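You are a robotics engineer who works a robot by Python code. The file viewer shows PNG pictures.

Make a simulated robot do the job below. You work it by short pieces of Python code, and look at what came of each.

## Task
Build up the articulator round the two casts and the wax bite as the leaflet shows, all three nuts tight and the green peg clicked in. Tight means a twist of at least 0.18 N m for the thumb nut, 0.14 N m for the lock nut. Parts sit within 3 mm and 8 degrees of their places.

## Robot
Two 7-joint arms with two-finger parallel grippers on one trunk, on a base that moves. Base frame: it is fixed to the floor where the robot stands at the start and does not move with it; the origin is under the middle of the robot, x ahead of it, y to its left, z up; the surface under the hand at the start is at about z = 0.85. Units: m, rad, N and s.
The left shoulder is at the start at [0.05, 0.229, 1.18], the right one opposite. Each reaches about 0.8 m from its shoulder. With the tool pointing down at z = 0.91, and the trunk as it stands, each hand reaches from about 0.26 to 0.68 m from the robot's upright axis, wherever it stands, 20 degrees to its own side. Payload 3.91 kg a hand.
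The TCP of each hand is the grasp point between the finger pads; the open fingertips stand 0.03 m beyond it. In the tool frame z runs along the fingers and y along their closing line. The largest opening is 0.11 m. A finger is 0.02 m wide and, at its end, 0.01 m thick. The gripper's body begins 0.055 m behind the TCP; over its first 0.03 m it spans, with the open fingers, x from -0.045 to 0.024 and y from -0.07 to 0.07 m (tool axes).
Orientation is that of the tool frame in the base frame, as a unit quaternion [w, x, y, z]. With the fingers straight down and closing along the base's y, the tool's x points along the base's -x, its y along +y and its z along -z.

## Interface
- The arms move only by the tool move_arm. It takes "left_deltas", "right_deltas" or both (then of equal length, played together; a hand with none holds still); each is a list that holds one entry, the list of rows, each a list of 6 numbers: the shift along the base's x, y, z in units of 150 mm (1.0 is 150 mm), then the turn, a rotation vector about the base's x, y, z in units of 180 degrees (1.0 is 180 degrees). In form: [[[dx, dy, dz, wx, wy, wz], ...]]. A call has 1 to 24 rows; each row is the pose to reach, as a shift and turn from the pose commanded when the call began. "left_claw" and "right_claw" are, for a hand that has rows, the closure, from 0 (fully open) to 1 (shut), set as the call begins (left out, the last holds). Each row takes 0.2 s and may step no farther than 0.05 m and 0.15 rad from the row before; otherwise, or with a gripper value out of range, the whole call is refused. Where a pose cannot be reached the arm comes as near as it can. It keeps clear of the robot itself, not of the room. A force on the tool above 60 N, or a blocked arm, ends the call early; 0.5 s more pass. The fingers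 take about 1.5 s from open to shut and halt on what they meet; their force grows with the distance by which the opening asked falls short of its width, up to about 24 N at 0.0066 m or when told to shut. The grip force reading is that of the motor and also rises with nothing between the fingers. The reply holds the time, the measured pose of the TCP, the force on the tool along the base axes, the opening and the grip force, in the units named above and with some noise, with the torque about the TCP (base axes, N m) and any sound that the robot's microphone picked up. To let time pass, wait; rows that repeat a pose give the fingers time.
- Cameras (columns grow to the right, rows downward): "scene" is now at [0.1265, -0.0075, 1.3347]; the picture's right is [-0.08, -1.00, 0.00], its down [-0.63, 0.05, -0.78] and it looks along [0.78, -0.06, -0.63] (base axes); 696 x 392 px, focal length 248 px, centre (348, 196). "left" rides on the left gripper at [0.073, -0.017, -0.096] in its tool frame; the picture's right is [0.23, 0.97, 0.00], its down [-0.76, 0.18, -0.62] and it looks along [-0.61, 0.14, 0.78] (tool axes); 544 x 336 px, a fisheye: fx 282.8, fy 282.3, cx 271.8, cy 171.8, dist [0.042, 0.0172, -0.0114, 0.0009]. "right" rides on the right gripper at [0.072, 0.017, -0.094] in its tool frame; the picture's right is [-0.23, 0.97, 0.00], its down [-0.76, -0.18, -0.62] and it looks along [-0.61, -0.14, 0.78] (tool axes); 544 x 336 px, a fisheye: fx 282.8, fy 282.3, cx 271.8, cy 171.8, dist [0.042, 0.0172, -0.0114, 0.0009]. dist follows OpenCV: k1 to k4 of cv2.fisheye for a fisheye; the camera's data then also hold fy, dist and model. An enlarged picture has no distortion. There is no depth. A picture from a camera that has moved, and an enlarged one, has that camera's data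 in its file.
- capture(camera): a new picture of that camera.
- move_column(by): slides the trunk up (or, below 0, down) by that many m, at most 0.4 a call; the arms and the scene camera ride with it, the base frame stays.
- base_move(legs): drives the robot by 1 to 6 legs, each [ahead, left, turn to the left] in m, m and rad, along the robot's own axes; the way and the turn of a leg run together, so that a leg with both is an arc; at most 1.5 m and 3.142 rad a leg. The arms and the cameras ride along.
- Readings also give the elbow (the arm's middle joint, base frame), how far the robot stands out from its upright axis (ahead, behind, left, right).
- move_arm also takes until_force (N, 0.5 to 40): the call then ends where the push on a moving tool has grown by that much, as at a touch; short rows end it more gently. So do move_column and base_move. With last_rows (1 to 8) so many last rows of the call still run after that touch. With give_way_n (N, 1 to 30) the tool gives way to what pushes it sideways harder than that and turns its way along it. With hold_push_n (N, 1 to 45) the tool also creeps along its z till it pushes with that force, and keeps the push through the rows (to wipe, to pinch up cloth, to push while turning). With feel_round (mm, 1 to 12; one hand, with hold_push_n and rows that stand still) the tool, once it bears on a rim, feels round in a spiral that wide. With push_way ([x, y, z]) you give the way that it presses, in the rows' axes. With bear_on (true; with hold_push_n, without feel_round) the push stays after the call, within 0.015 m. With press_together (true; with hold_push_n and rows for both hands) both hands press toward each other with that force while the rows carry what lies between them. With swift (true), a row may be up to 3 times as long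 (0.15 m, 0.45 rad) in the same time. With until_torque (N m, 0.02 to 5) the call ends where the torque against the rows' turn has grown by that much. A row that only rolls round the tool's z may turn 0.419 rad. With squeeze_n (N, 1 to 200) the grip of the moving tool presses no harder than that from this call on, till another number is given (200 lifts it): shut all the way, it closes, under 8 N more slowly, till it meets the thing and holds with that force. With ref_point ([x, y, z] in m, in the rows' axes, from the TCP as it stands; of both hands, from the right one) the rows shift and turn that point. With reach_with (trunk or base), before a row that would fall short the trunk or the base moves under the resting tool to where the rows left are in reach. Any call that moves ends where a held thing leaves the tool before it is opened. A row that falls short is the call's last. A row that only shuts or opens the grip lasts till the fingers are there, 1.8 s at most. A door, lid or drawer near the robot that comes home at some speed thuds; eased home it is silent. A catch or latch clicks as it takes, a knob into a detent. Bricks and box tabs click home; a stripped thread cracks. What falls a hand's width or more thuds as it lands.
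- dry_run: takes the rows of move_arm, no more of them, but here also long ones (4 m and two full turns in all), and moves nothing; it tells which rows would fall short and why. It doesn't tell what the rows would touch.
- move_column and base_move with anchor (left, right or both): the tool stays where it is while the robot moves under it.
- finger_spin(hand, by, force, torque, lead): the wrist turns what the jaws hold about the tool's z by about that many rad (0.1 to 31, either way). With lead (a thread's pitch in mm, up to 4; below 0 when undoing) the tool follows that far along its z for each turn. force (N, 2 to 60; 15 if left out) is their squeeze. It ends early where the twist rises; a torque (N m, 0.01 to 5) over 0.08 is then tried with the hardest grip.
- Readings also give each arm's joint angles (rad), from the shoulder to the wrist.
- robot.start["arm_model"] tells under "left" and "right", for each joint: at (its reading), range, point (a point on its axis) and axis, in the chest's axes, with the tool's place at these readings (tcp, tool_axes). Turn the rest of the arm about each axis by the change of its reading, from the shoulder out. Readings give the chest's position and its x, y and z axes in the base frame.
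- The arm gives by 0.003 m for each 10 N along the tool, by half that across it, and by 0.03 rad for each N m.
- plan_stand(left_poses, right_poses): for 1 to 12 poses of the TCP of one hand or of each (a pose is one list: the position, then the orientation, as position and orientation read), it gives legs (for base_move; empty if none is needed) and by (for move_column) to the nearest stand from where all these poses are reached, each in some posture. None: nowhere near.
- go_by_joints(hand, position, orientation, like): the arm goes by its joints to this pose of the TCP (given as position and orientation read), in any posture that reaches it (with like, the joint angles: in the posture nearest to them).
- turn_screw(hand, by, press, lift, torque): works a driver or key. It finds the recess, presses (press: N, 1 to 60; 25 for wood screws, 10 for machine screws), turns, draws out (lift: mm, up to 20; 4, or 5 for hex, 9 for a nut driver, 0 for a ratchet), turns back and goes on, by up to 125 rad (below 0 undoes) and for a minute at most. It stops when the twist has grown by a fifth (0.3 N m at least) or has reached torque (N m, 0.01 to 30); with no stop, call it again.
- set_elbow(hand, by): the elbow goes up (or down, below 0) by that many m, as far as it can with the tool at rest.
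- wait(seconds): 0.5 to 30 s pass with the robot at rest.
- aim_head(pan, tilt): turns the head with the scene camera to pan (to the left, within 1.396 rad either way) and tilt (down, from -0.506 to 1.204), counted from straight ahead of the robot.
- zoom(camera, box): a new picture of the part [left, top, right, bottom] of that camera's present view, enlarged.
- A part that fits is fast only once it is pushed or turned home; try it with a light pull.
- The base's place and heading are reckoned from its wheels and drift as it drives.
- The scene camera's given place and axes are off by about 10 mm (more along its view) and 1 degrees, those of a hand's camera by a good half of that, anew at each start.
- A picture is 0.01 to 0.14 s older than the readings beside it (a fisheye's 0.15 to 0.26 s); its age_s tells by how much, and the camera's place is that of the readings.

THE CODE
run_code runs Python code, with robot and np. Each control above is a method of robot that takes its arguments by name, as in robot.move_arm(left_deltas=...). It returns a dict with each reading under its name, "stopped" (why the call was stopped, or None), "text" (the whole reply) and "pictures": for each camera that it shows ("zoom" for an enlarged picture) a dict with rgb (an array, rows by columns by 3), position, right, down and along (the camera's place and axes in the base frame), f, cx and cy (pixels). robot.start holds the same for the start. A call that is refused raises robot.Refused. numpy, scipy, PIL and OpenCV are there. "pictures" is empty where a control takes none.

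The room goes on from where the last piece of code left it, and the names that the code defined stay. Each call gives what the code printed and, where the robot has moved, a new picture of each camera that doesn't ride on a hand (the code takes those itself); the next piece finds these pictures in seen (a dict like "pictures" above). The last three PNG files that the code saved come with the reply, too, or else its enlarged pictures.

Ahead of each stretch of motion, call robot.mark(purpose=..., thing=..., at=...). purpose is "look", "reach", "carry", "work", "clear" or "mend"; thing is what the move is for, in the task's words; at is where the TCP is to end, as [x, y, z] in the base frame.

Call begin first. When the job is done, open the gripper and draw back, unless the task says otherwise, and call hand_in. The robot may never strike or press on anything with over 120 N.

Request:
begin()

```text
The code runs in /workdir/runs/start0.
time: 0.0
left_position: [0.3782, 0.1751, 1.1207]
left_orientation: [0.001, 0.0, 1.0, 0.0]
left_wrist_force: [0.1, -0.3, 0.2]
left_moment: [-0.03, 0.0, 0.02]
left_finger_gap: 0.1099
left_gripper_force: 0.1
left_joint angles: [1.855, 0.834, -1.459, 2.025, -1.251, 1.772, -1.906]
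left_elbow: [0.2623, 0.4453, 1.2457]
right_position: [0.4964, -0.1894, 1.1312]
right_orientation: [0.001, 0.0, 1.0, 0.0]
right_wrist_force: [-0.3, -0.2, 1.6]
right_moment: [-0.02, -0.04, -0.01]
right_finger_gap: 0.1099
right_gripper_force: 0.0
right_joint angles: [1.7, 0.644, -1.309, 1.524, -1.478, 1.913, -2.232]
right_elbow: [0.305, -0.4013, 1.2202]
trunk travel left (down, up): [-0.4, 0.103]
robot x, y, heading: [0.0002, -0.0019, -0.0]
stands out: [0.543, 0.295, 0.507, 0.469]
chest position: [-0.0006, -0.0007, 1.181]
chest axes: [[1.0, 0.0, 0.0], [0.0, 1.0, 0.0], [0.0, 0.0, 1.0]]
head pan, tilt: [-0.079, 0.679]
at 0 s; pictures: scene
```

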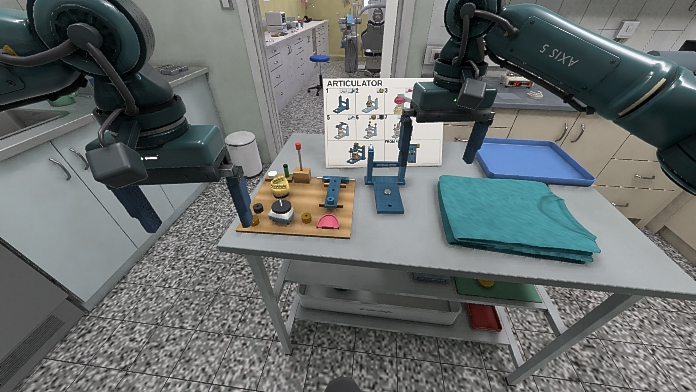

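```python
from PIL import Image
import os, json
def save(p,name):
    Image.fromarray(np.asarray(p['rgb']).astype(np.uint8)).save(name)
print(robot.start.keys())
print({k:v for k,v in robot.start['pictures']['scene'].items() if k!='rgb'})
r=robot.zoom(camera='scene',box=[318,72,448,172]); print(r['text']); save(r['pictures']['zoom'],'z1.png')
r=robot.zoom(camera='scene',box=[232,135,368,245]); save(r['pictures']['zoom'],'z2.png')
r=robot.zoom(camera='scene',box=[340,135,440,225]); save(r['pictures']['zoom'],'z3.png')
print({k:v for k,v in r['pictures']['zoom'].items() if k!='rgb'}, r['pictures']['zoom']['rgb'].shape)
```

```text
dict_keys(['stopped', 'text', 'time', 'left_position', 'left_orientation', 'left_wrist_force', 'left_moment', 'left_finger_gap', 'left_gripper_force', 'left_joint angles', 'left_elbow', 'right_position', 'right_orientation', 'right_wrist_force', 'right_moment', 'right_finger_gap', 'right_gripper_force', 'right_joint angles', 'right_elbow', 'trunk travel left (down, up)', 'robot x, y, heading', 'stands out', 'chest position', 'chest axes', 'head pan, tilt', 'pictures', 'arm_model'])
{'position': array([ 0.1265, -0.0075,  1.3347]), 'right': array([-0.0776, -0.997 ,  0.    ]), 'down': array([-0.6261,  0.0487, -0.7782]), 'along': array([ 0.7759, -0.0604, -0.628 ]), 'f': 247.5, 'cx': 348.0, 'cy': 196.0, 'age_s': 0.044}
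3.92 times; it has an f, cx and cy of its own
{'position': array([ 0.1265, -0.0075,  1.3347]), 'right': array([-0.0776, -0.997 ,  0.    ]), 'down': array([-0.6261,  0.0487, -0.7782]), 'along': array([ 0.7759, -0.0604, -0.628 ]), 'f': 1077.9, 'cx': 165.1, 'cy': 265.7, 'age_s': 0.044} (392, 696, 3)
at 0 s; pictures: z1.png, z2.png, z3.png
```

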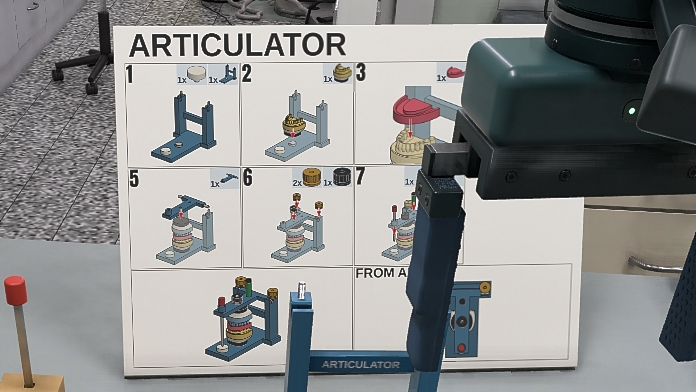

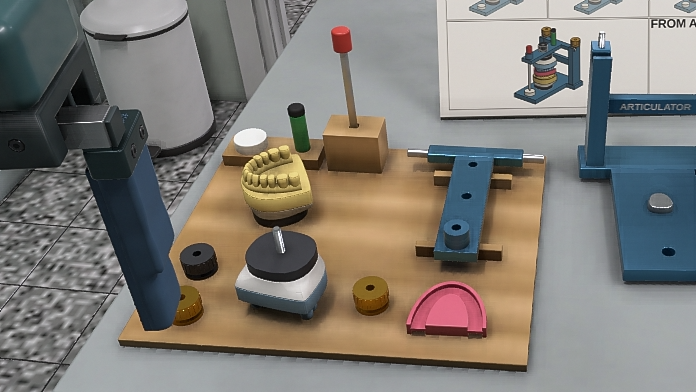

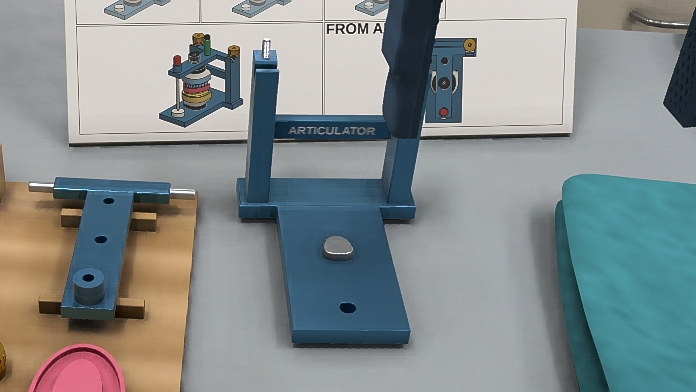

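```python
def Z(cam,box,name):
    r=robot.zoom(camera=cam,box=box); p=r['pictures']['zoom']; save(p,name); return p
def C(cam,name):
    r=robot.capture(camera=cam); p=r['pictures'][cam]; save(p,name); return p
def info(p): return {k:(np.round(v,4).tolist() if not isinstance(v,str) else v) for k,v in p.items() if k!='rgb'}
pl=C('left','l.png'); pr=C('right','r.png'); print(info(pl)); print(info(pr))
Z('scene',[322,84,402,129],'z1.png')
print(robot.start['arm_model'])
```

```text
{'position': [0.3035, 0.1593, 1.2159], 'right': [-0.2288, 0.9734, -0.0014], 'down': [0.7615, 0.1798, 0.6227], 'along': [0.6064, 0.1415, -0.7825], 'f': 282.8, 'cx': 271.8, 'cy': 171.8, 'fy': 282.3, 'dist': [0.042, 0.0172, -0.0114, 0.0009], 'model': 'fisheye', 'age_s': 0.169}
{'position': [0.4236, -0.1717, 1.2263], 'right': [0.2282, 0.9736, 0.0013], 'down': [0.7613, -0.1793, 0.6232], 'along': [0.607, -0.1412, -0.7821], 'f': 282.8, 'cx': 271.8, 'cy': 171.8, 'fy': 282.3, 'dist': [0.042, 0.0172, -0.0114, 0.0009], 'model': 'fisheye', 'age_s': 0.193}
{'left': {'at': [1.85598, 0.83427, -1.45944, 2.02476, -1.25192, 1.77116, -1.90625], 'range': [[-1.15192, 2.96706], [-0.40143, 2.56563], [-2.56563, 2.56563], [0.03491, 2.51327], [-2.86234, 2.86234], [-2.00713, 2.00713], [-3.00197, 3.00197]], 'point': [[0.05, 0.1646, 0.0], [0.05, 0.229, 0.0], [0.1099, 0.2979, 0.0176], [0.2633, 0.4453, 0.0649], [0.312, 0.364, 0.0901], [0.3781, 0.1753, 0.1308], [0.3781, 0.1753, 0.0758]], 'axis': [[0.0, -1.0, 0.0], [-0.2813, 0.0, 0.9596], [-0.6446, -0.7408, -0.189], [0.3586, -0.0747, -0.9305], [-0.3242, 0.9248, -0.1992], [0.9437, 0.3309, 0.0002], [-0.0003, 0.0001, 1.0]], 'slides': [False, False, False, False, False, False, False], 'tcp': [0.3781, 0.1753, -0.0592], 'tool_axes': [[-1.0, -0.0018, -0.0003], [-0.0018, 1.0, -0.0001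], [0.0003, -0.0001, -1.0]]}, 'right': {'at': [1.70047, 0.64385, -1.3097, 1.52315, -1.47777, 1.91253, -2.2321], 'range': [[-1.15192, 2.96706], [-0.40143, 2.56563], [-2.56563, 2.56563], [0.03491, 2.51327], [-2.86234, 2.86234], [-2.00713, 2.00713], [-3.00197, 3.00197]], 'point': [[0.05, -0.1646, 0.0], [0.05, -0.229, 0.0], [0.1238, -0.2848, 0.0096], [0.3067, -0.3996, 0.0387], [0.3776, -0.341, 0.0726], [0.4957, -0.1894, 0.141], [0.4957, -0.1894, 0.086]], 'axis': [[0.0, -1.0, 0.0], [0.1293, 0.0, -0.9916], [0.793, -0.6003, 0.1034], [-0.2785, -0.2064, 0.938], [0.579, 0.7432, 0.3354], [-0.7889, 0.6146, 0.0001], [0.0002, 0.0003, -1.0]], 'slides': [False, False, False, False, False, False, False], 'tcp': [0.4957, -0.1894, -0.049], 'tool_axes': [[-1.0, 0.0006, -0.0002], [0.0006, 1.0, 0.0003], [0.0002, 0.0003, -1.0]]}}
at 0 s; pictures: l.png, r.png, z1.png
```

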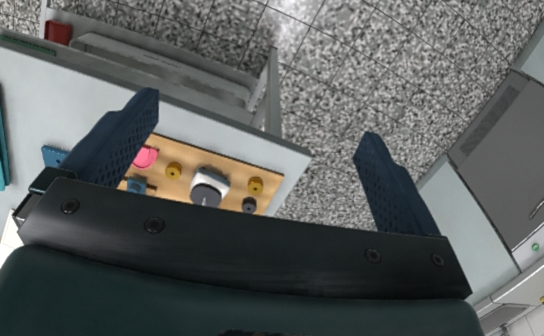

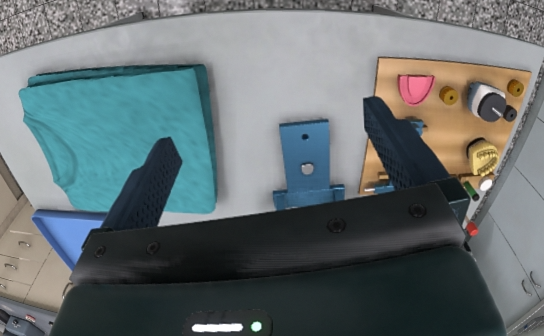

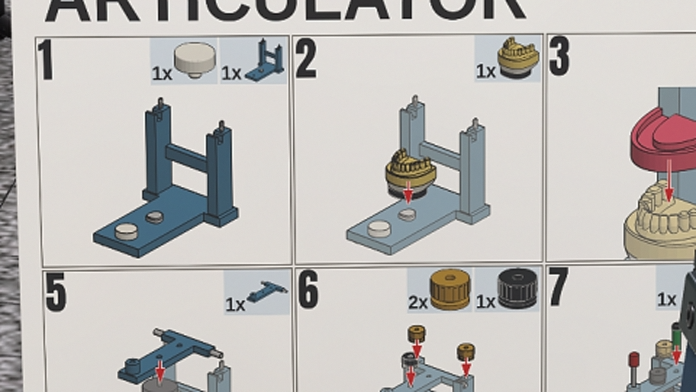

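```python
def Zbig(cam,box,name,s=2):
    r=robot.zoom(camera=cam,box=box); p=r['pictures']['zoom']
    im=Image.fromarray(np.asarray(p['rgb']).astype(np.uint8)); im=im.resize((int(im.width*s),int(im.height*s)),Image.LANCZOS); im.save(name); return p
Zbig('scene',[322,108,412,145],'z1.png')
Zbig('scene',[335,135,445,170],'z2.png')
Zbig('scene',[352,84,432,118],'z3.png')
```

```text
at 0 s; pictures: z1.png, z2.png, z3.png
```

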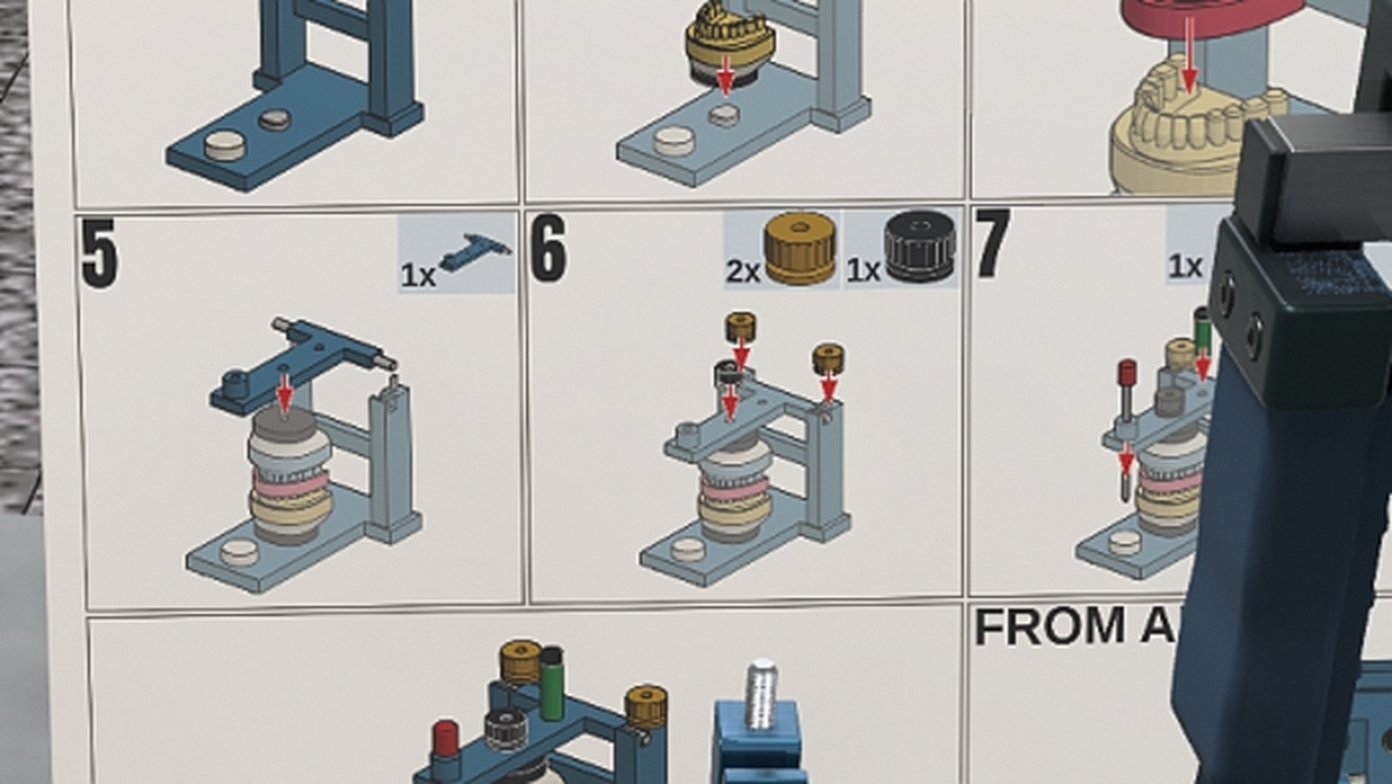

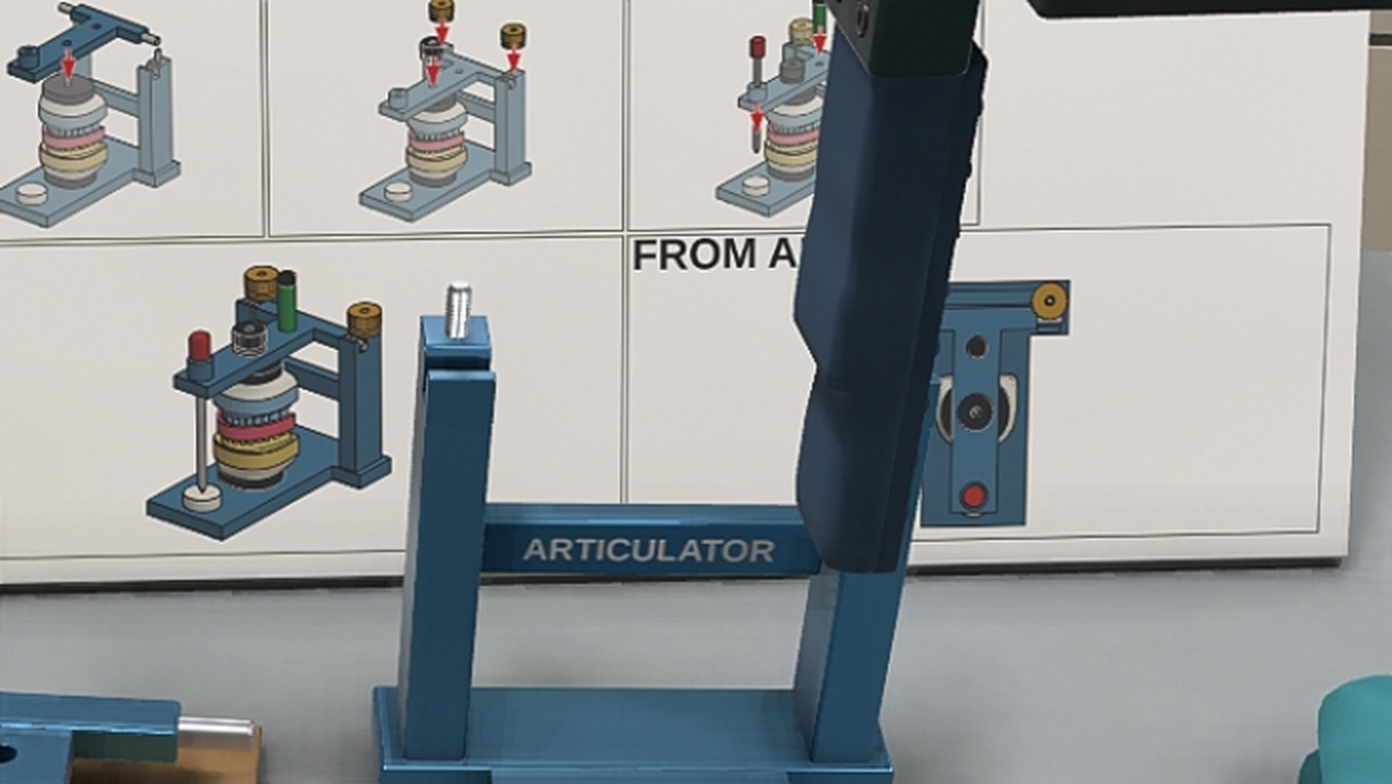

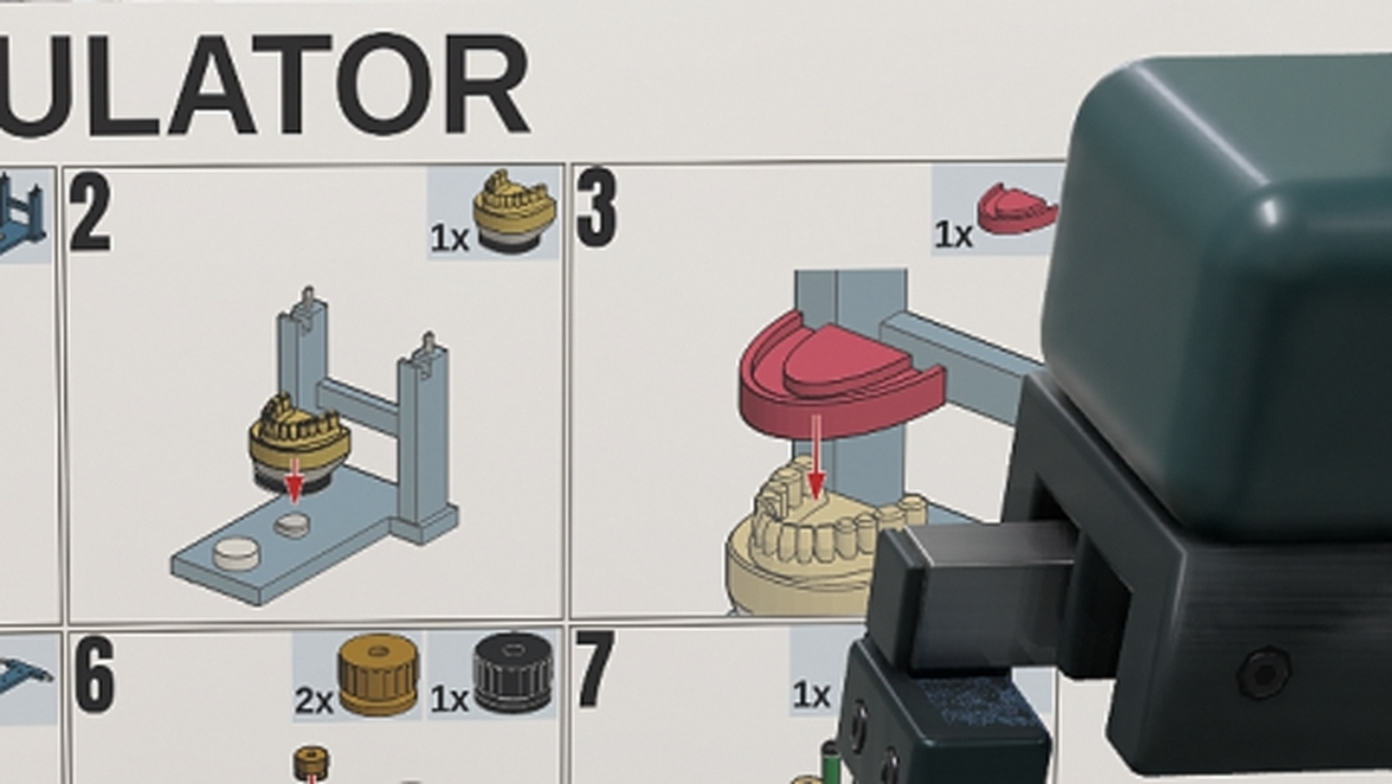

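```python
a=Zbig('scene',[255,138,335,200],'z1.png')
b=Zbig('scene',[240,190,320,238],'z2.png')
c=Zbig('scene',[300,168,380,238],'z3.png')
for p in (a,b,c): print(info(p))
```

```text
{'position': [0.1265, -0.0075, 1.3347], 'right': [-0.0776, -0.997, 0.0], 'down': [-0.6261, 0.0487, -0.7782], 'along': [0.7759, -0.0604, -0.628], 'f': 1564.7, 'cx': 683.1, 'cy': 366.7, 'age_s': 0.044}
{'position': [0.1265, -0.0075, 1.3347], 'right': [-0.0776, -0.997, 0.0], 'down': [-0.6261, 0.0487, -0.7782], 'along': [0.7759, -0.0604, -0.628], 'f': 2021.0, 'cx': 903.3, 'cy': 49.0, 'age_s': 0.044}
{'position': [0.1265, -0.0075, 1.3347], 'right': [-0.0776, -0.997, 0.0], 'down': [-0.6261, 0.0487, -0.7782], 'along': [0.7759, -0.0604, -0.628], 'f': 1385.9, 'cx': 392.8, 'cy': 156.8, 'age_s': 0.044}
at 0 s; pictures: z1.png, z2.png, z3.png
```

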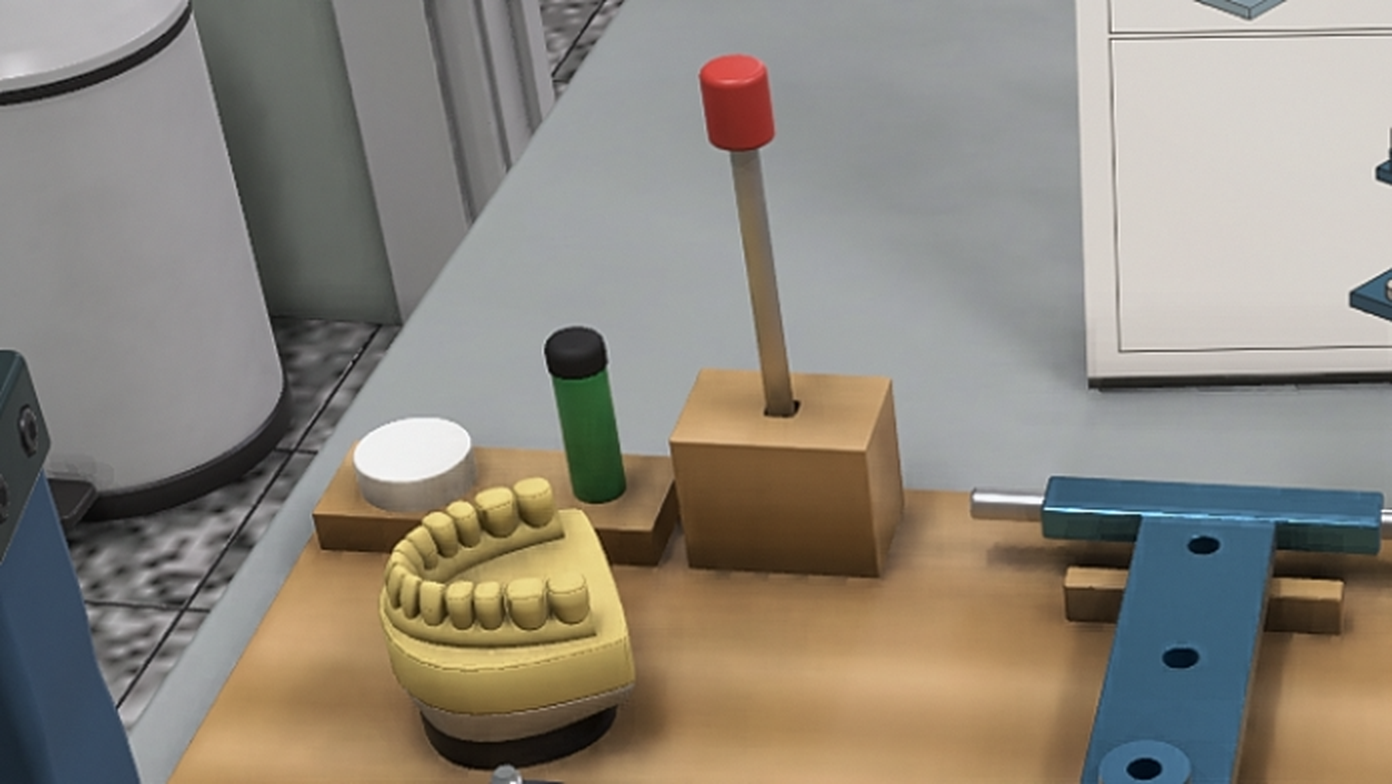

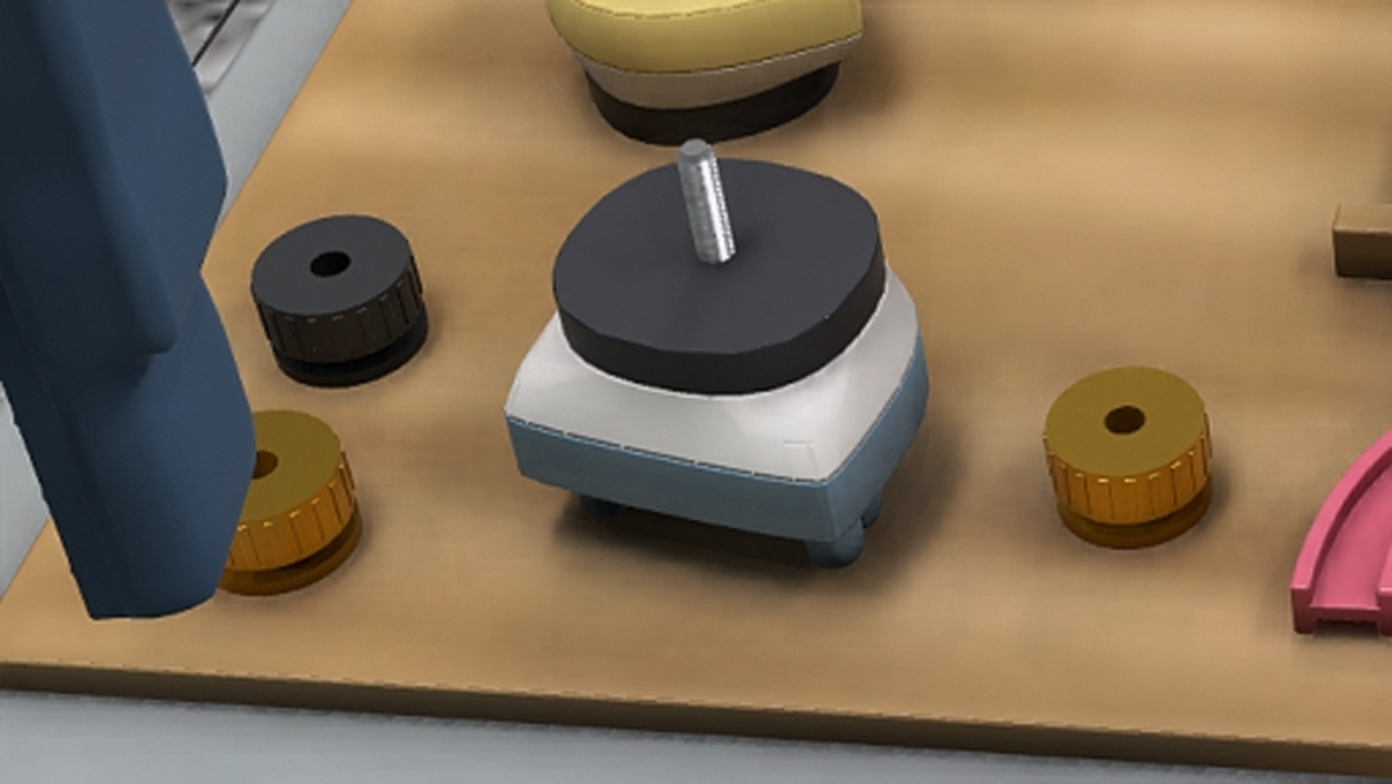

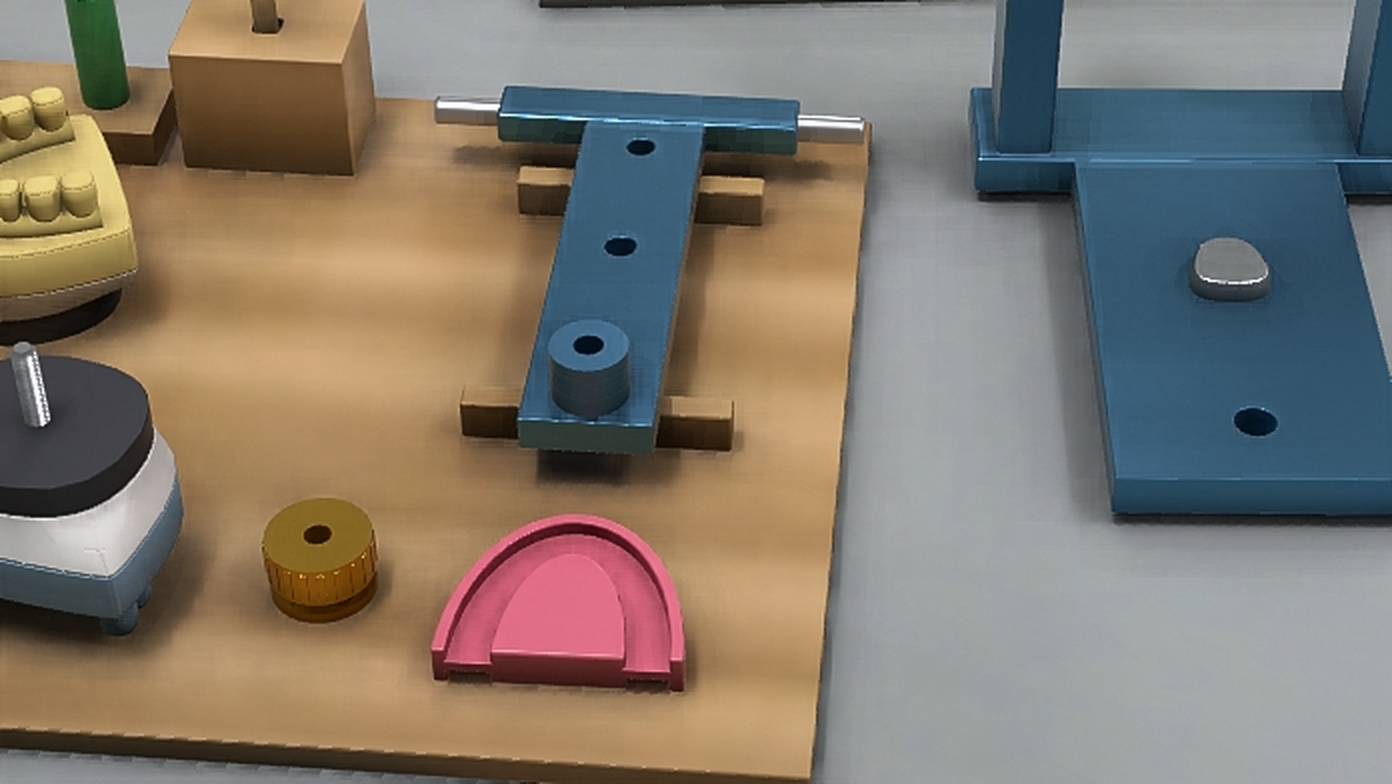

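```python
d=Zbig('right',[390,55,540,150],'z1.png')
e=Zbig('right',[255,110,365,215],'z2.png')
f=Zbig('left',[120,135,290,220],'z3.png')
for p in (d,e,f): print(info(p))
```

```text
{'position': [0.4236, -0.1717, 1.2263], 'right': [0.2282, 0.9736, 0.0013], 'down': [0.7613, -0.1793, 0.6232], 'along': [0.607, -0.1412, -0.7821], 'f': 573.5, 'cx': -253.1, 'cy': 469.0, 'age_s': 0.193}
{'position': [0.4236, -0.1717, 1.2263], 'right': [0.2282, 0.9736, 0.0013], 'down': [0.7613, -0.1793, 0.6232], 'along': [0.607, -0.1412, -0.7821], 'f': 1341.0, 'cx': 80.6, 'cy': 318.8, 'age_s': 0.193}
{'position': [0.3035, 0.1593, 1.2159], 'right': [-0.2288, 0.9734, -0.0014], 'down': [0.7615, 0.1798, 0.6227], 'along': [0.6064, 0.1415, -0.7825], 'f': 829.4, 'cx': 490.1, 'cy': 253.1, 'age_s': 0.169}
at 0 s; pictures: z1.png, z2.png, z3.png
```

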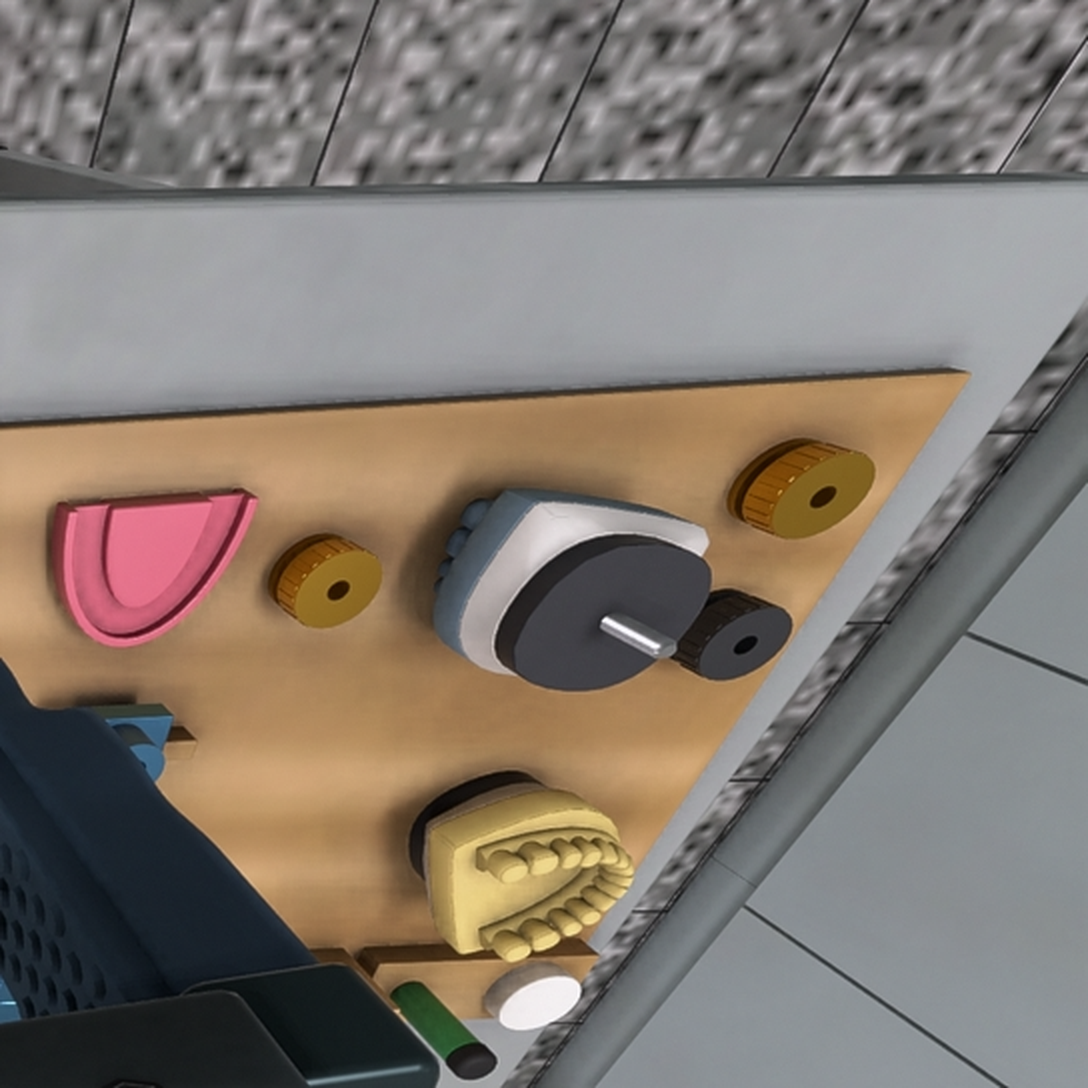

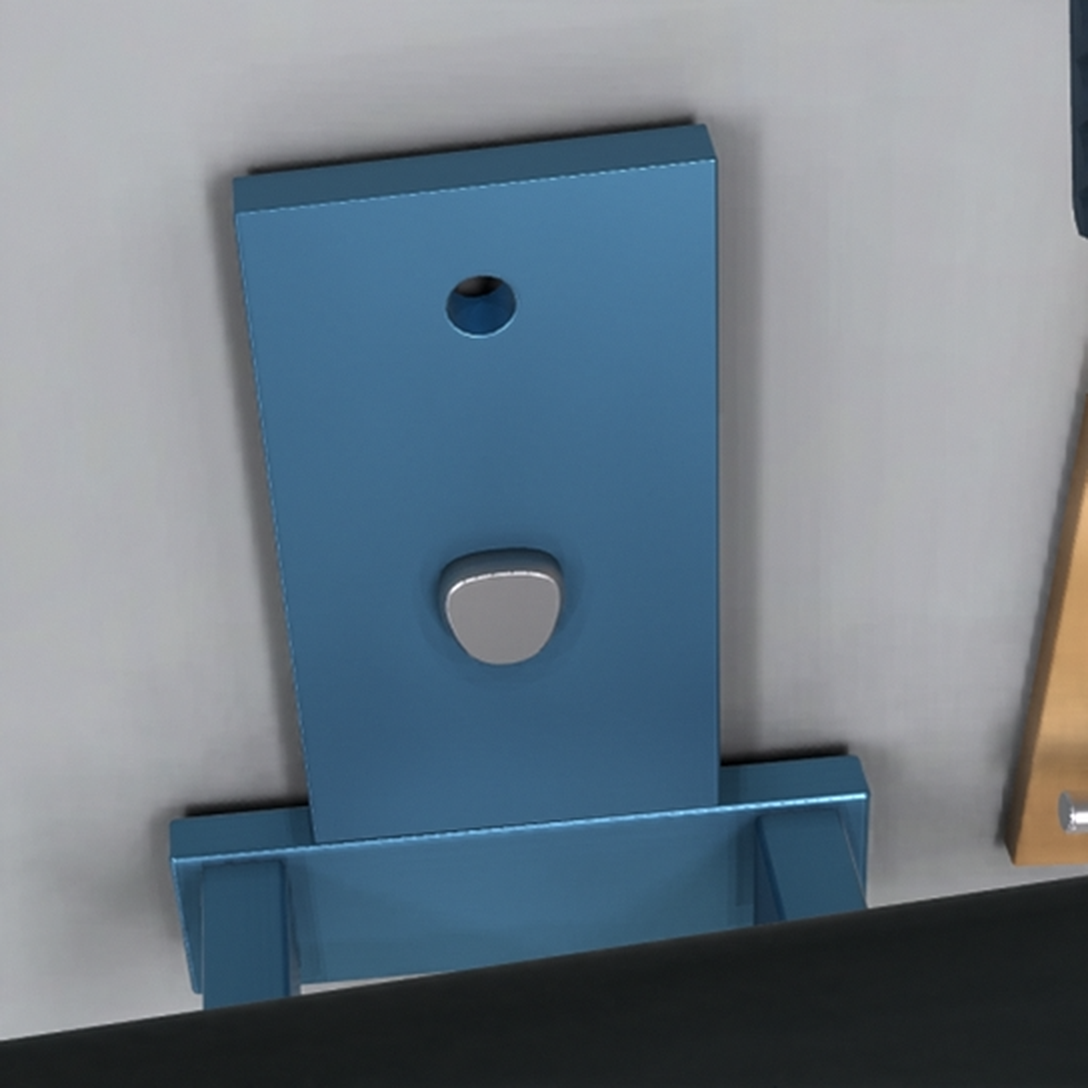

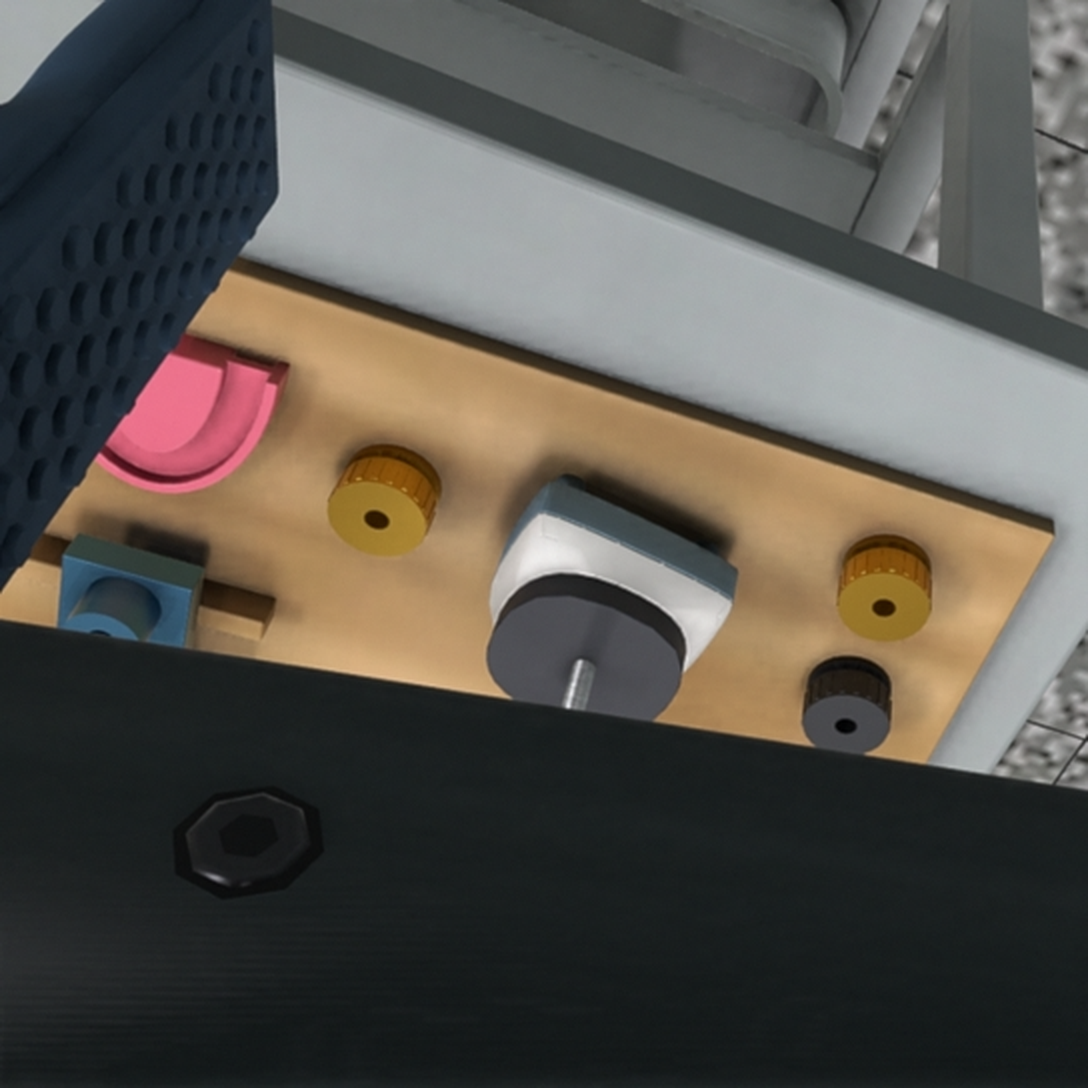

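```python
import cv2
from scipy.spatial.transform import Rotation as Rot
from scipy.optimize import least_squares
def ray(p,u,v,s=1):
    u=(u+0.5)/s-0.5; v=(v+0.5)/s-0.5
    if p.get('model')=='fisheye':
        K=np.array([[p['f'],0,p['cx']],[0,p['fy'],p['cy']],[0,0,1]])
        x,y=cv2.fisheye.undistortPoints(np.array([[[u,v]]],float),K,np.array(p['dist']))[0,0]
    else:
        x=(u-p['cx'])/p['f']; y=(v-p['cy'])/p['f']
    d=x*np.array(p['right'])+y*np.array(p['down'])+np.array(p['along'])
    return np.array(p['position']),d/np.linalg.norm(d)
def tri(rs):
    A=np.zeros((3,3));B=np.zeros(3)
    for o,d in rs:
        M=np.eye(3)-np.outer(d,d);A+=M;B+=M@o
    X=np.linalg.solve(A,B)
    return X,[round(1000*np.linalg.norm(np.cross(X-o,d)),1) for o,d in rs]
def onz(r,z):
    o,d=r; return o+d*(z-o[2])/d[2]
np.set_printoptions(precision=4,suppress=True,linewidth=160)
S0=dict(a=a,b=b,c=c,d=d,e=e,f=f)
obs0={'white':[('a',413,453),('d',538,1000)],'green':[('a',575,343),('d',477,1062)],
'black':[('b',330,263),('d',745,645),('f',846,725)],'brass1':[('b',260,462),('d',822,496),('f',883,607)],
'brass2':[('b',1125,419),('d',339,590),('f',377,518)],'studtop':[('b',695,148),('d',667,650)],'studbase':[('b',717,255),('d',607,625),('f',583,665)],
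'hole':[('c',1255,421),('e',481,306)],'key':[('c',1230,260),('e',502,617)],'bFL':[('c',1113,479),('e',716,158)],'cFL':[('c',977,157),('e',868,793)],
'waxL':[('c',433,655),('d',257,494),('f',289,365)]}
for k,o in obs0.items():
    print(k,*tri([ray(S0[n],u,v,2) for n,u,v in o]))
sc=robot.start['pictures']['scene']
for uv in [(218,246),(696,290),(293,133),(236,232),(351,238),(355,178),(325,167),(442,166)]:
    print(uv,onz(ray(sc,*uv),0.85))
```

```text
white [0.8491 0.1936 0.8592] [np.float64(3.8), np.float64(3.8)]
green [0.8363 0.1425 0.8986] [np.float64(4.5), np.float64(4.5)]
black [0.6798 0.2064 0.86  ] [np.float64(6.4), np.float64(2.1), np.float64(6.1)]
brass1 [0.6289 0.2078 0.8605] [np.float64(6.2), np.float64(2.2), np.float64(6.2)]
brass2 [0.6246 0.0648 0.8645] [np.float64(5.3), np.float64(2.3), np.float64(5.7)]
studtop [0.6432 0.1319 0.9137] [np.float64(3.3), np.float64(3.3)]
studbase [0.639  0.1284 0.8929] [np.float64(5.8), np.float64(2.4), np.float64(6.0)]
hole [ 0.6528 -0.1714  0.8641] [np.float64(2.1), np.float64(2.1)]
key [ 0.7115 -0.1769  0.87  ] [np.float64(3.0), np.float64(3.0)]
bFL [ 0.6375 -0.1322  0.8603] [np.float64(2.3), np.float64(2.3)]
cFL [ 0.7792 -0.1171  0.8579] [np.float64(4.1), np.float64(4.1)]
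waxL [0.5889 0.038  0.8548] [np.float64(5.9), np.float64(3.1), np.float64(8.1)]
(218, 246) [0.5525 0.2845 0.85  ]
(696, 290) [ 0.3516 -0.7652  0.85  ]
(293, 133) [1.2004 0.1602 0.85  ]
(236, 232) [0.5973 0.2527 0.85  ]
(351, 238) [ 0.5529 -0.0485  0.85  ]
(355, 178) [ 0.8214 -0.0857  0.85  ]
(325, 167) [0.8998 0.0165 0.85  ]
(442, 166) [ 0.8734 -0.4116  0.85  ]
at 0 s; pictures: none, as the robot has not moved
```

```python
g=Zbig('scene',[200,230,696,392],'z1.png')
for uv in [(288,354),(520,385),(527,392)]:
    print(uv,onz(ray(sc,*uv),0.0))
def Q(yaw_deg,tilt=None):
    R=Rot.from_euler('z',yaw_deg,degrees=True)*Rot.from_quat([0,1,0,0])
    q=R.as_quat(); return [q[3],q[0],q[1],q[2]]
print(Q(0))
L=[[0.85,0.195,0.895]+Q(0),[0.836,0.143,0.95]+Q(0),[0.83,0.09,1.03]+Q(0),[0.6,0.0,0.89]+Q(0),[0.65,-0.17,0.9]+Q(0),[0.71,-0.177,0.95]+Q(0),[0.79,-0.13,1.02]+Q(0),[0.78,-0.24,1.02]+Q(0)]
print(robot.plan_stand(left_poses=L))
print(robot.plan_stand(left_poses=L[:6],right_poses=L[4:]))
```

```text
(288, 354) [0.5952 0.2445 0.    ]
(520, 385) [ 0.3928 -0.7894  0.    ]
(527, 392) [ 0.3667 -0.8044  0.    ]
[np.float64(0.0), np.float64(0.0), np.float64(1.0), np.float64(0.0)]
{'stopped': None, 'text': 'legs: [[0.3, -0.15, 0.0], [0.0, 0.0, -0.262]]\nby: 0.1', 'legs': [[0.3, -0.15, 0.0], [0.0, 0.0, -0.262]], 'by': 0.1, 'pictures': {}}
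{'stopped': None, 'text': 'legs: [[0.3, -0.075, 0.0]]\nby: 0.0', 'legs': [[0.3, -0.075, 0.0]], 'by': 0.0, 'pictures': {}}
at 0 s; pictures: scene, z1.png
```

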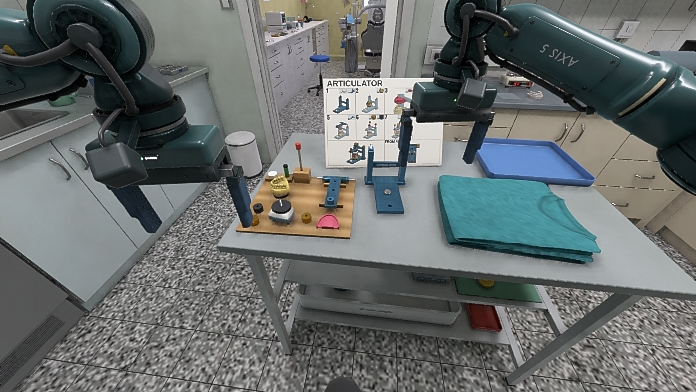

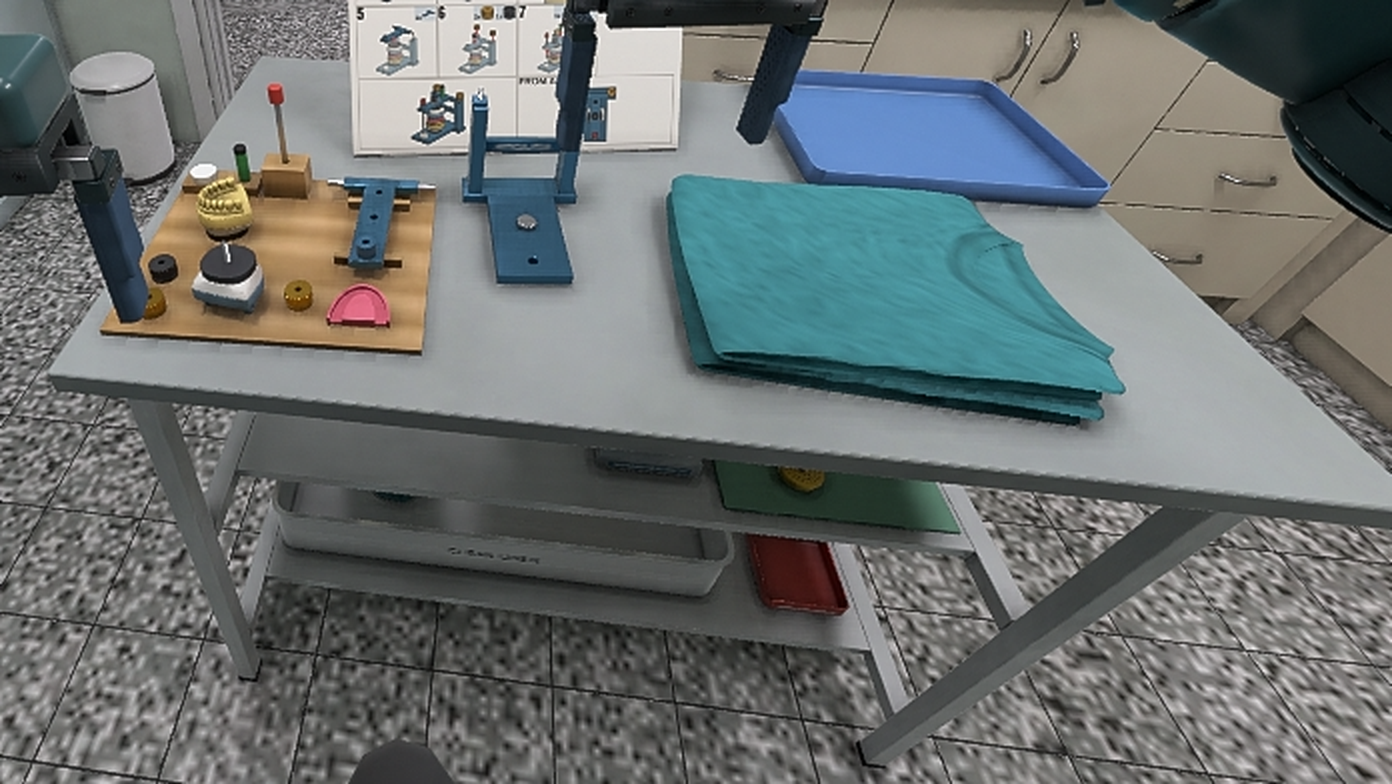

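```python
def onvert(r,P):  # height where the ray passes a vertical line
    o,d=r; t=np.dot(np.array(P[:2])-o[:2],d[:2])/np.dot(d[:2],d[:2]); return o+t*d
legL=onz(ray(g,250,678,2),0); legR=onz(ray(g,872,765,2),0); print(legL,legR)
print(onvert(ray(g,243,632,2),legL), onvert(ray(g,905,718,2),legR), onvert(ray(g,217,515,2),legL))
for z in (0.12,0.15): print(z,onz(ray(g,268,575,2),z),onz(ray(g,868,650,2),z))
for z in (0.42,0.45): print(z,onz(ray(g,240,470,2),z),onz(ray(g,972,548,2),z))
for z in (0.3,0.9,1.1,1.2): print('grey',onz(ray(g,400,742,2),z))
AM=robot.start['arm_model']
def fk(h,q,full=False):
    m=AM[h]; R=np.eye(3); t=np.zeros(3); pts=[]
    for i in range(7):
        ax=np.array(m['axis'][i]); ax/=np.linalg.norm(ax); p=np.array(m['point'][i])
        pts.append(R@p+t)
        Ri=Rot.from_rotvec(ax*(q[i]-m['at'][i])).as_matrix()
        t=R@(p-Ri@p)+t; R=R@Ri
    P=R@np.array(m['tcp'])+t; RT=R@np.array(m['tool_axes']).T
    return (P,RT,pts) if full else (P,RT)
def RY(psi): return (Rot.from_euler('z',psi,degrees=True)*Rot.from_quat([0,1,0,0])).as_matrix()
def ik(h,P,R,q0=None):
    m=AM[h]; rg=np.array(m['range']); q0=np.array(m['at'] if q0 is None else q0)
    def res(q):
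        p,r=fk(h,q); return np.r_[(p-P)*10,Rot.from_matrix(r@R.T).as_rotvec()*2,0.01*(q-q0)[:6]]
    s=least_squares(res,np.clip(q0,rg[:,0]+.03,rg[:,1]-.03),bounds=(rg[:,0]+.02,rg[:,1]-.02))
    p,r=fk(h,s.x); return s.x,np.linalg.norm(p-P),np.linalg.norm(Rot.from_matrix(r@R.T).as_rotvec())
T=[('white',[0.85,0.195,0.9],-10),('green',[0.836,0.143,0.95],-10),('pinup',[0.83,0.09,1.08],-10),('lowcast',[0.77,0.16,0.91],-80),('lowcast',[0.77,0.16,0.91],100),('wax',[0.6,0.0,0.89],172),('upc',[0.63,0.13,0.91],160),('hole',[0.65,-0.17,0.9],-5),('pinin',[0.65,-0.17,1.16],-5),('key',[0.71,-0.177,0.92],-5),('postL',[0.80,-0.13,1.03],-5),('postR',[0.79,-0.24,1.03],-5),('peg',[0.76,-0.18,1.08],-5)]
def test(st,h='left',zc=1.181):
    x,y,th=st; Rb=Rot.from_euler('z',th,degrees=True).as_matrix()
    for n,P,psi in T:
        q0=np.array(AM[h]['at']); q0[6]+=np.radians(psi-th)*(1 if h=='left' else -1)
        q,e,er=ik(h,Rb.T@(np.array(P)-[x,y,zc]),RY(psi-th),q0)
        print(n,psi,np.round(q,2),round(e*1000,1),round(er,3))
for st in [(0.26,-0.12,-11),(0.28,-0.16,-11)]:
    print(st); test(st)
```

```text
[0.5948 0.2403 0.    ] [ 0.3959 -0.7477  0.    ]
[0.6014 0.2269 0.1681] [ 0.4138 -0.7407  0.1575] [0.6088 0.209  0.5012]
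0.12 [0.7107 0.204  0.12  ] [ 0.5163 -0.7631  0.12  ]
0.15 [0.6963 0.1988 0.15  ] [ 0.5066 -0.7444  0.15  ]
0.42 [0.7247 0.2064 0.42  ] [ 0.5293 -0.789   0.42  ]
0.45 [0.7051 0.1994 0.45  ] [ 0.5161 -0.7634  0.45  ]
grey [ 0.4034 -0.0092  0.3   ]
grey [ 0.2428 -0.0082  0.9   ]
grey [ 0.1893 -0.0079  1.1   ]
grey [ 0.1625 -0.0077  1.2   ]
(0.26, -0.12, -11)
white -10 [ 1.46  1.   -1.7   1.27 -1.56  1.34 -2.86] 0.0 0.0
green -10 [ 1.55  0.99 -1.68  1.43 -1.56  1.45 -2.68] 0.0 0.0
pinup -10 [ 1.77  0.88 -1.59  1.44 -1.46  1.72 -2.56] 0.0 0.0
lowcast -80 [ 2.04  0.97 -2.55  2.01 -1.95  0.99 -2.98] 40.8 0.397
lowcast 100 [ 1.49  1.17 -1.73  1.71 -1.63  1.35 -0.66] 0.0 0.0
wax 172 [ 1.41  0.94 -1.79  2.31 -1.89  1.38  1.46] 0.0 0.0
upc 160 [ 1.48  1.41 -1.79  2.28 -1.79  1.35  0.74] 0.0 0.0
hole -5 [ 1.46  0.35 -1.73  1.81 -1.73  1.4  -1.56] 0.0 0.0
pinin -5 [ 1.91  0.34 -1.43  1.7  -1.21  1.77 -1.61] 0.0 0.0
key -5 [ 1.5   0.32 -1.7   1.6  -1.64  1.42 -1.75] 0.0 0.0
postL -5 [ 1.68  0.39 -1.61  1.34 -1.47  1.59 -2.08] 0.0 0.0
postR -5 [ 1.68  0.04 -1.62  1.02 -1.45  1.59 -2.06] 0.0 0.0
peg -5 [ 1.76  0.27 -1.57  1.36 -1.4   1.66 -1.94] 0.0 0.0
(0.28, -0.16, -11)
white -10 [ 1.47  1.12 -1.72  1.33 -1.56  1.33 -2.91] 0.0 0.0
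green -10 [ 1.56  1.11 -1.68  1.5  -1.57  1.45 -2.73] 0.0 0.0
pinup -10 [ 1.78  1.01 -1.58  1.53 -1.47  1.74 -2.6 ] 0.0 0.0
lowcast -80 [ 2.04  1.09 -2.55  2.06 -2.03  1.07 -2.98] 48.5 0.437
lowcast 100 [ 1.5   1.3  -1.74  1.76 -1.64  1.34 -0.73] 0.0 0.0
wax 172 [ 1.4   1.11 -1.82  2.41 -1.93  1.36  1.4 ] 0.0 0.0
upc 160 [ 1.5   1.58 -1.82  2.32 -1.8   1.33  0.61] 0.0 0.0
hole -5 [ 1.45  0.48 -1.74  1.98 -1.76  1.41 -1.51] 0.0 0.0
pinin -5 [ 1.92  0.46 -1.41  1.87 -1.17  1.77 -1.57] 0.0 0.0
key -5 [ 1.49  0.46 -1.7   1.78 -1.67  1.42 -1.71] 0.0 0.0
postL -5 [ 1.68  0.53 -1.61  1.53 -1.48  1.6  -2.04] 0.0 0.0
postR -5 [ 1.68  0.21 -1.61  1.28 -1.46  1.58 -1.96] 0.0 0.0
peg -5 [ 1.77  0.42 -1.55  1.56 -1.39  1.67 -1.88] 0.0 0.0
at 0 s; pictures: none, as the robot has not moved
```

```python
robot.mark(purpose='look',thing='table edge and parts board',at=[0.378,0.175,1.121])
r=robot.aim_head(pan=0.0,tilt=0.97); print(r['text'])
s1=C('scene','s.png'); print(info(s1))
```

```text
time: 1.2
left_position: [0.3783, 0.1751, 1.1207]
left_orientation: [0.001, 0.0, 1.0, 0.0]
left_wrist_force: [0.3, 0.4, 0.2]
left_moment: [-0.01, -0.04, -0.02]
left_finger_gap: 0.1099
left_gripper_force: 0.1
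left_joint angles: [1.855, 0.834, -1.459, 2.025, -1.251, 1.772, -1.906]
left_elbow: [0.2623, 0.4453, 1.2457]
right_position: [0.4964, -0.1893, 1.1312]
right_orientation: [0.001, 0.0, 1.0, 0.0]
right_wrist_force: [0.1, -0.2, 0.0]
right_moment: [-0.01, 0.02, -0.01]
right_finger_gap: 0.1099
right_gripper_force: 0.0
right_joint angles: [1.7, 0.644, -1.309, 1.524, -1.478, 1.913, -2.232]
right_elbow: [0.305, -0.4013, 1.2202]
trunk travel left (down, up): [-0.4, 0.103]
robot x, y, heading: [0.0002, -0.0019, -0.0]
stands out: [0.543, 0.295, 0.507, 0.469]
chest position: [-0.0006, -0.0007, 1.181]
chest axes: [[1.0, 0.0, 0.0], [0.0, 1.0, 0.0], [0.0, 0.0, 1.0]]
head pan, tilt: [0.002, 0.972]
{'position': [0.1092, 0.0002, 1.3086], 'right': [0.0016, -1.0, 0.0], 'down': [-0.8259, -0.0014, -0.5638], 'along': [0.5638, 0.0009, -0.8259], 'f': 247.5, 'cx': 348.0, 'cy': 196.0, 'age_s': 0.028}
at 1 s; pictures: scene, s.png
```

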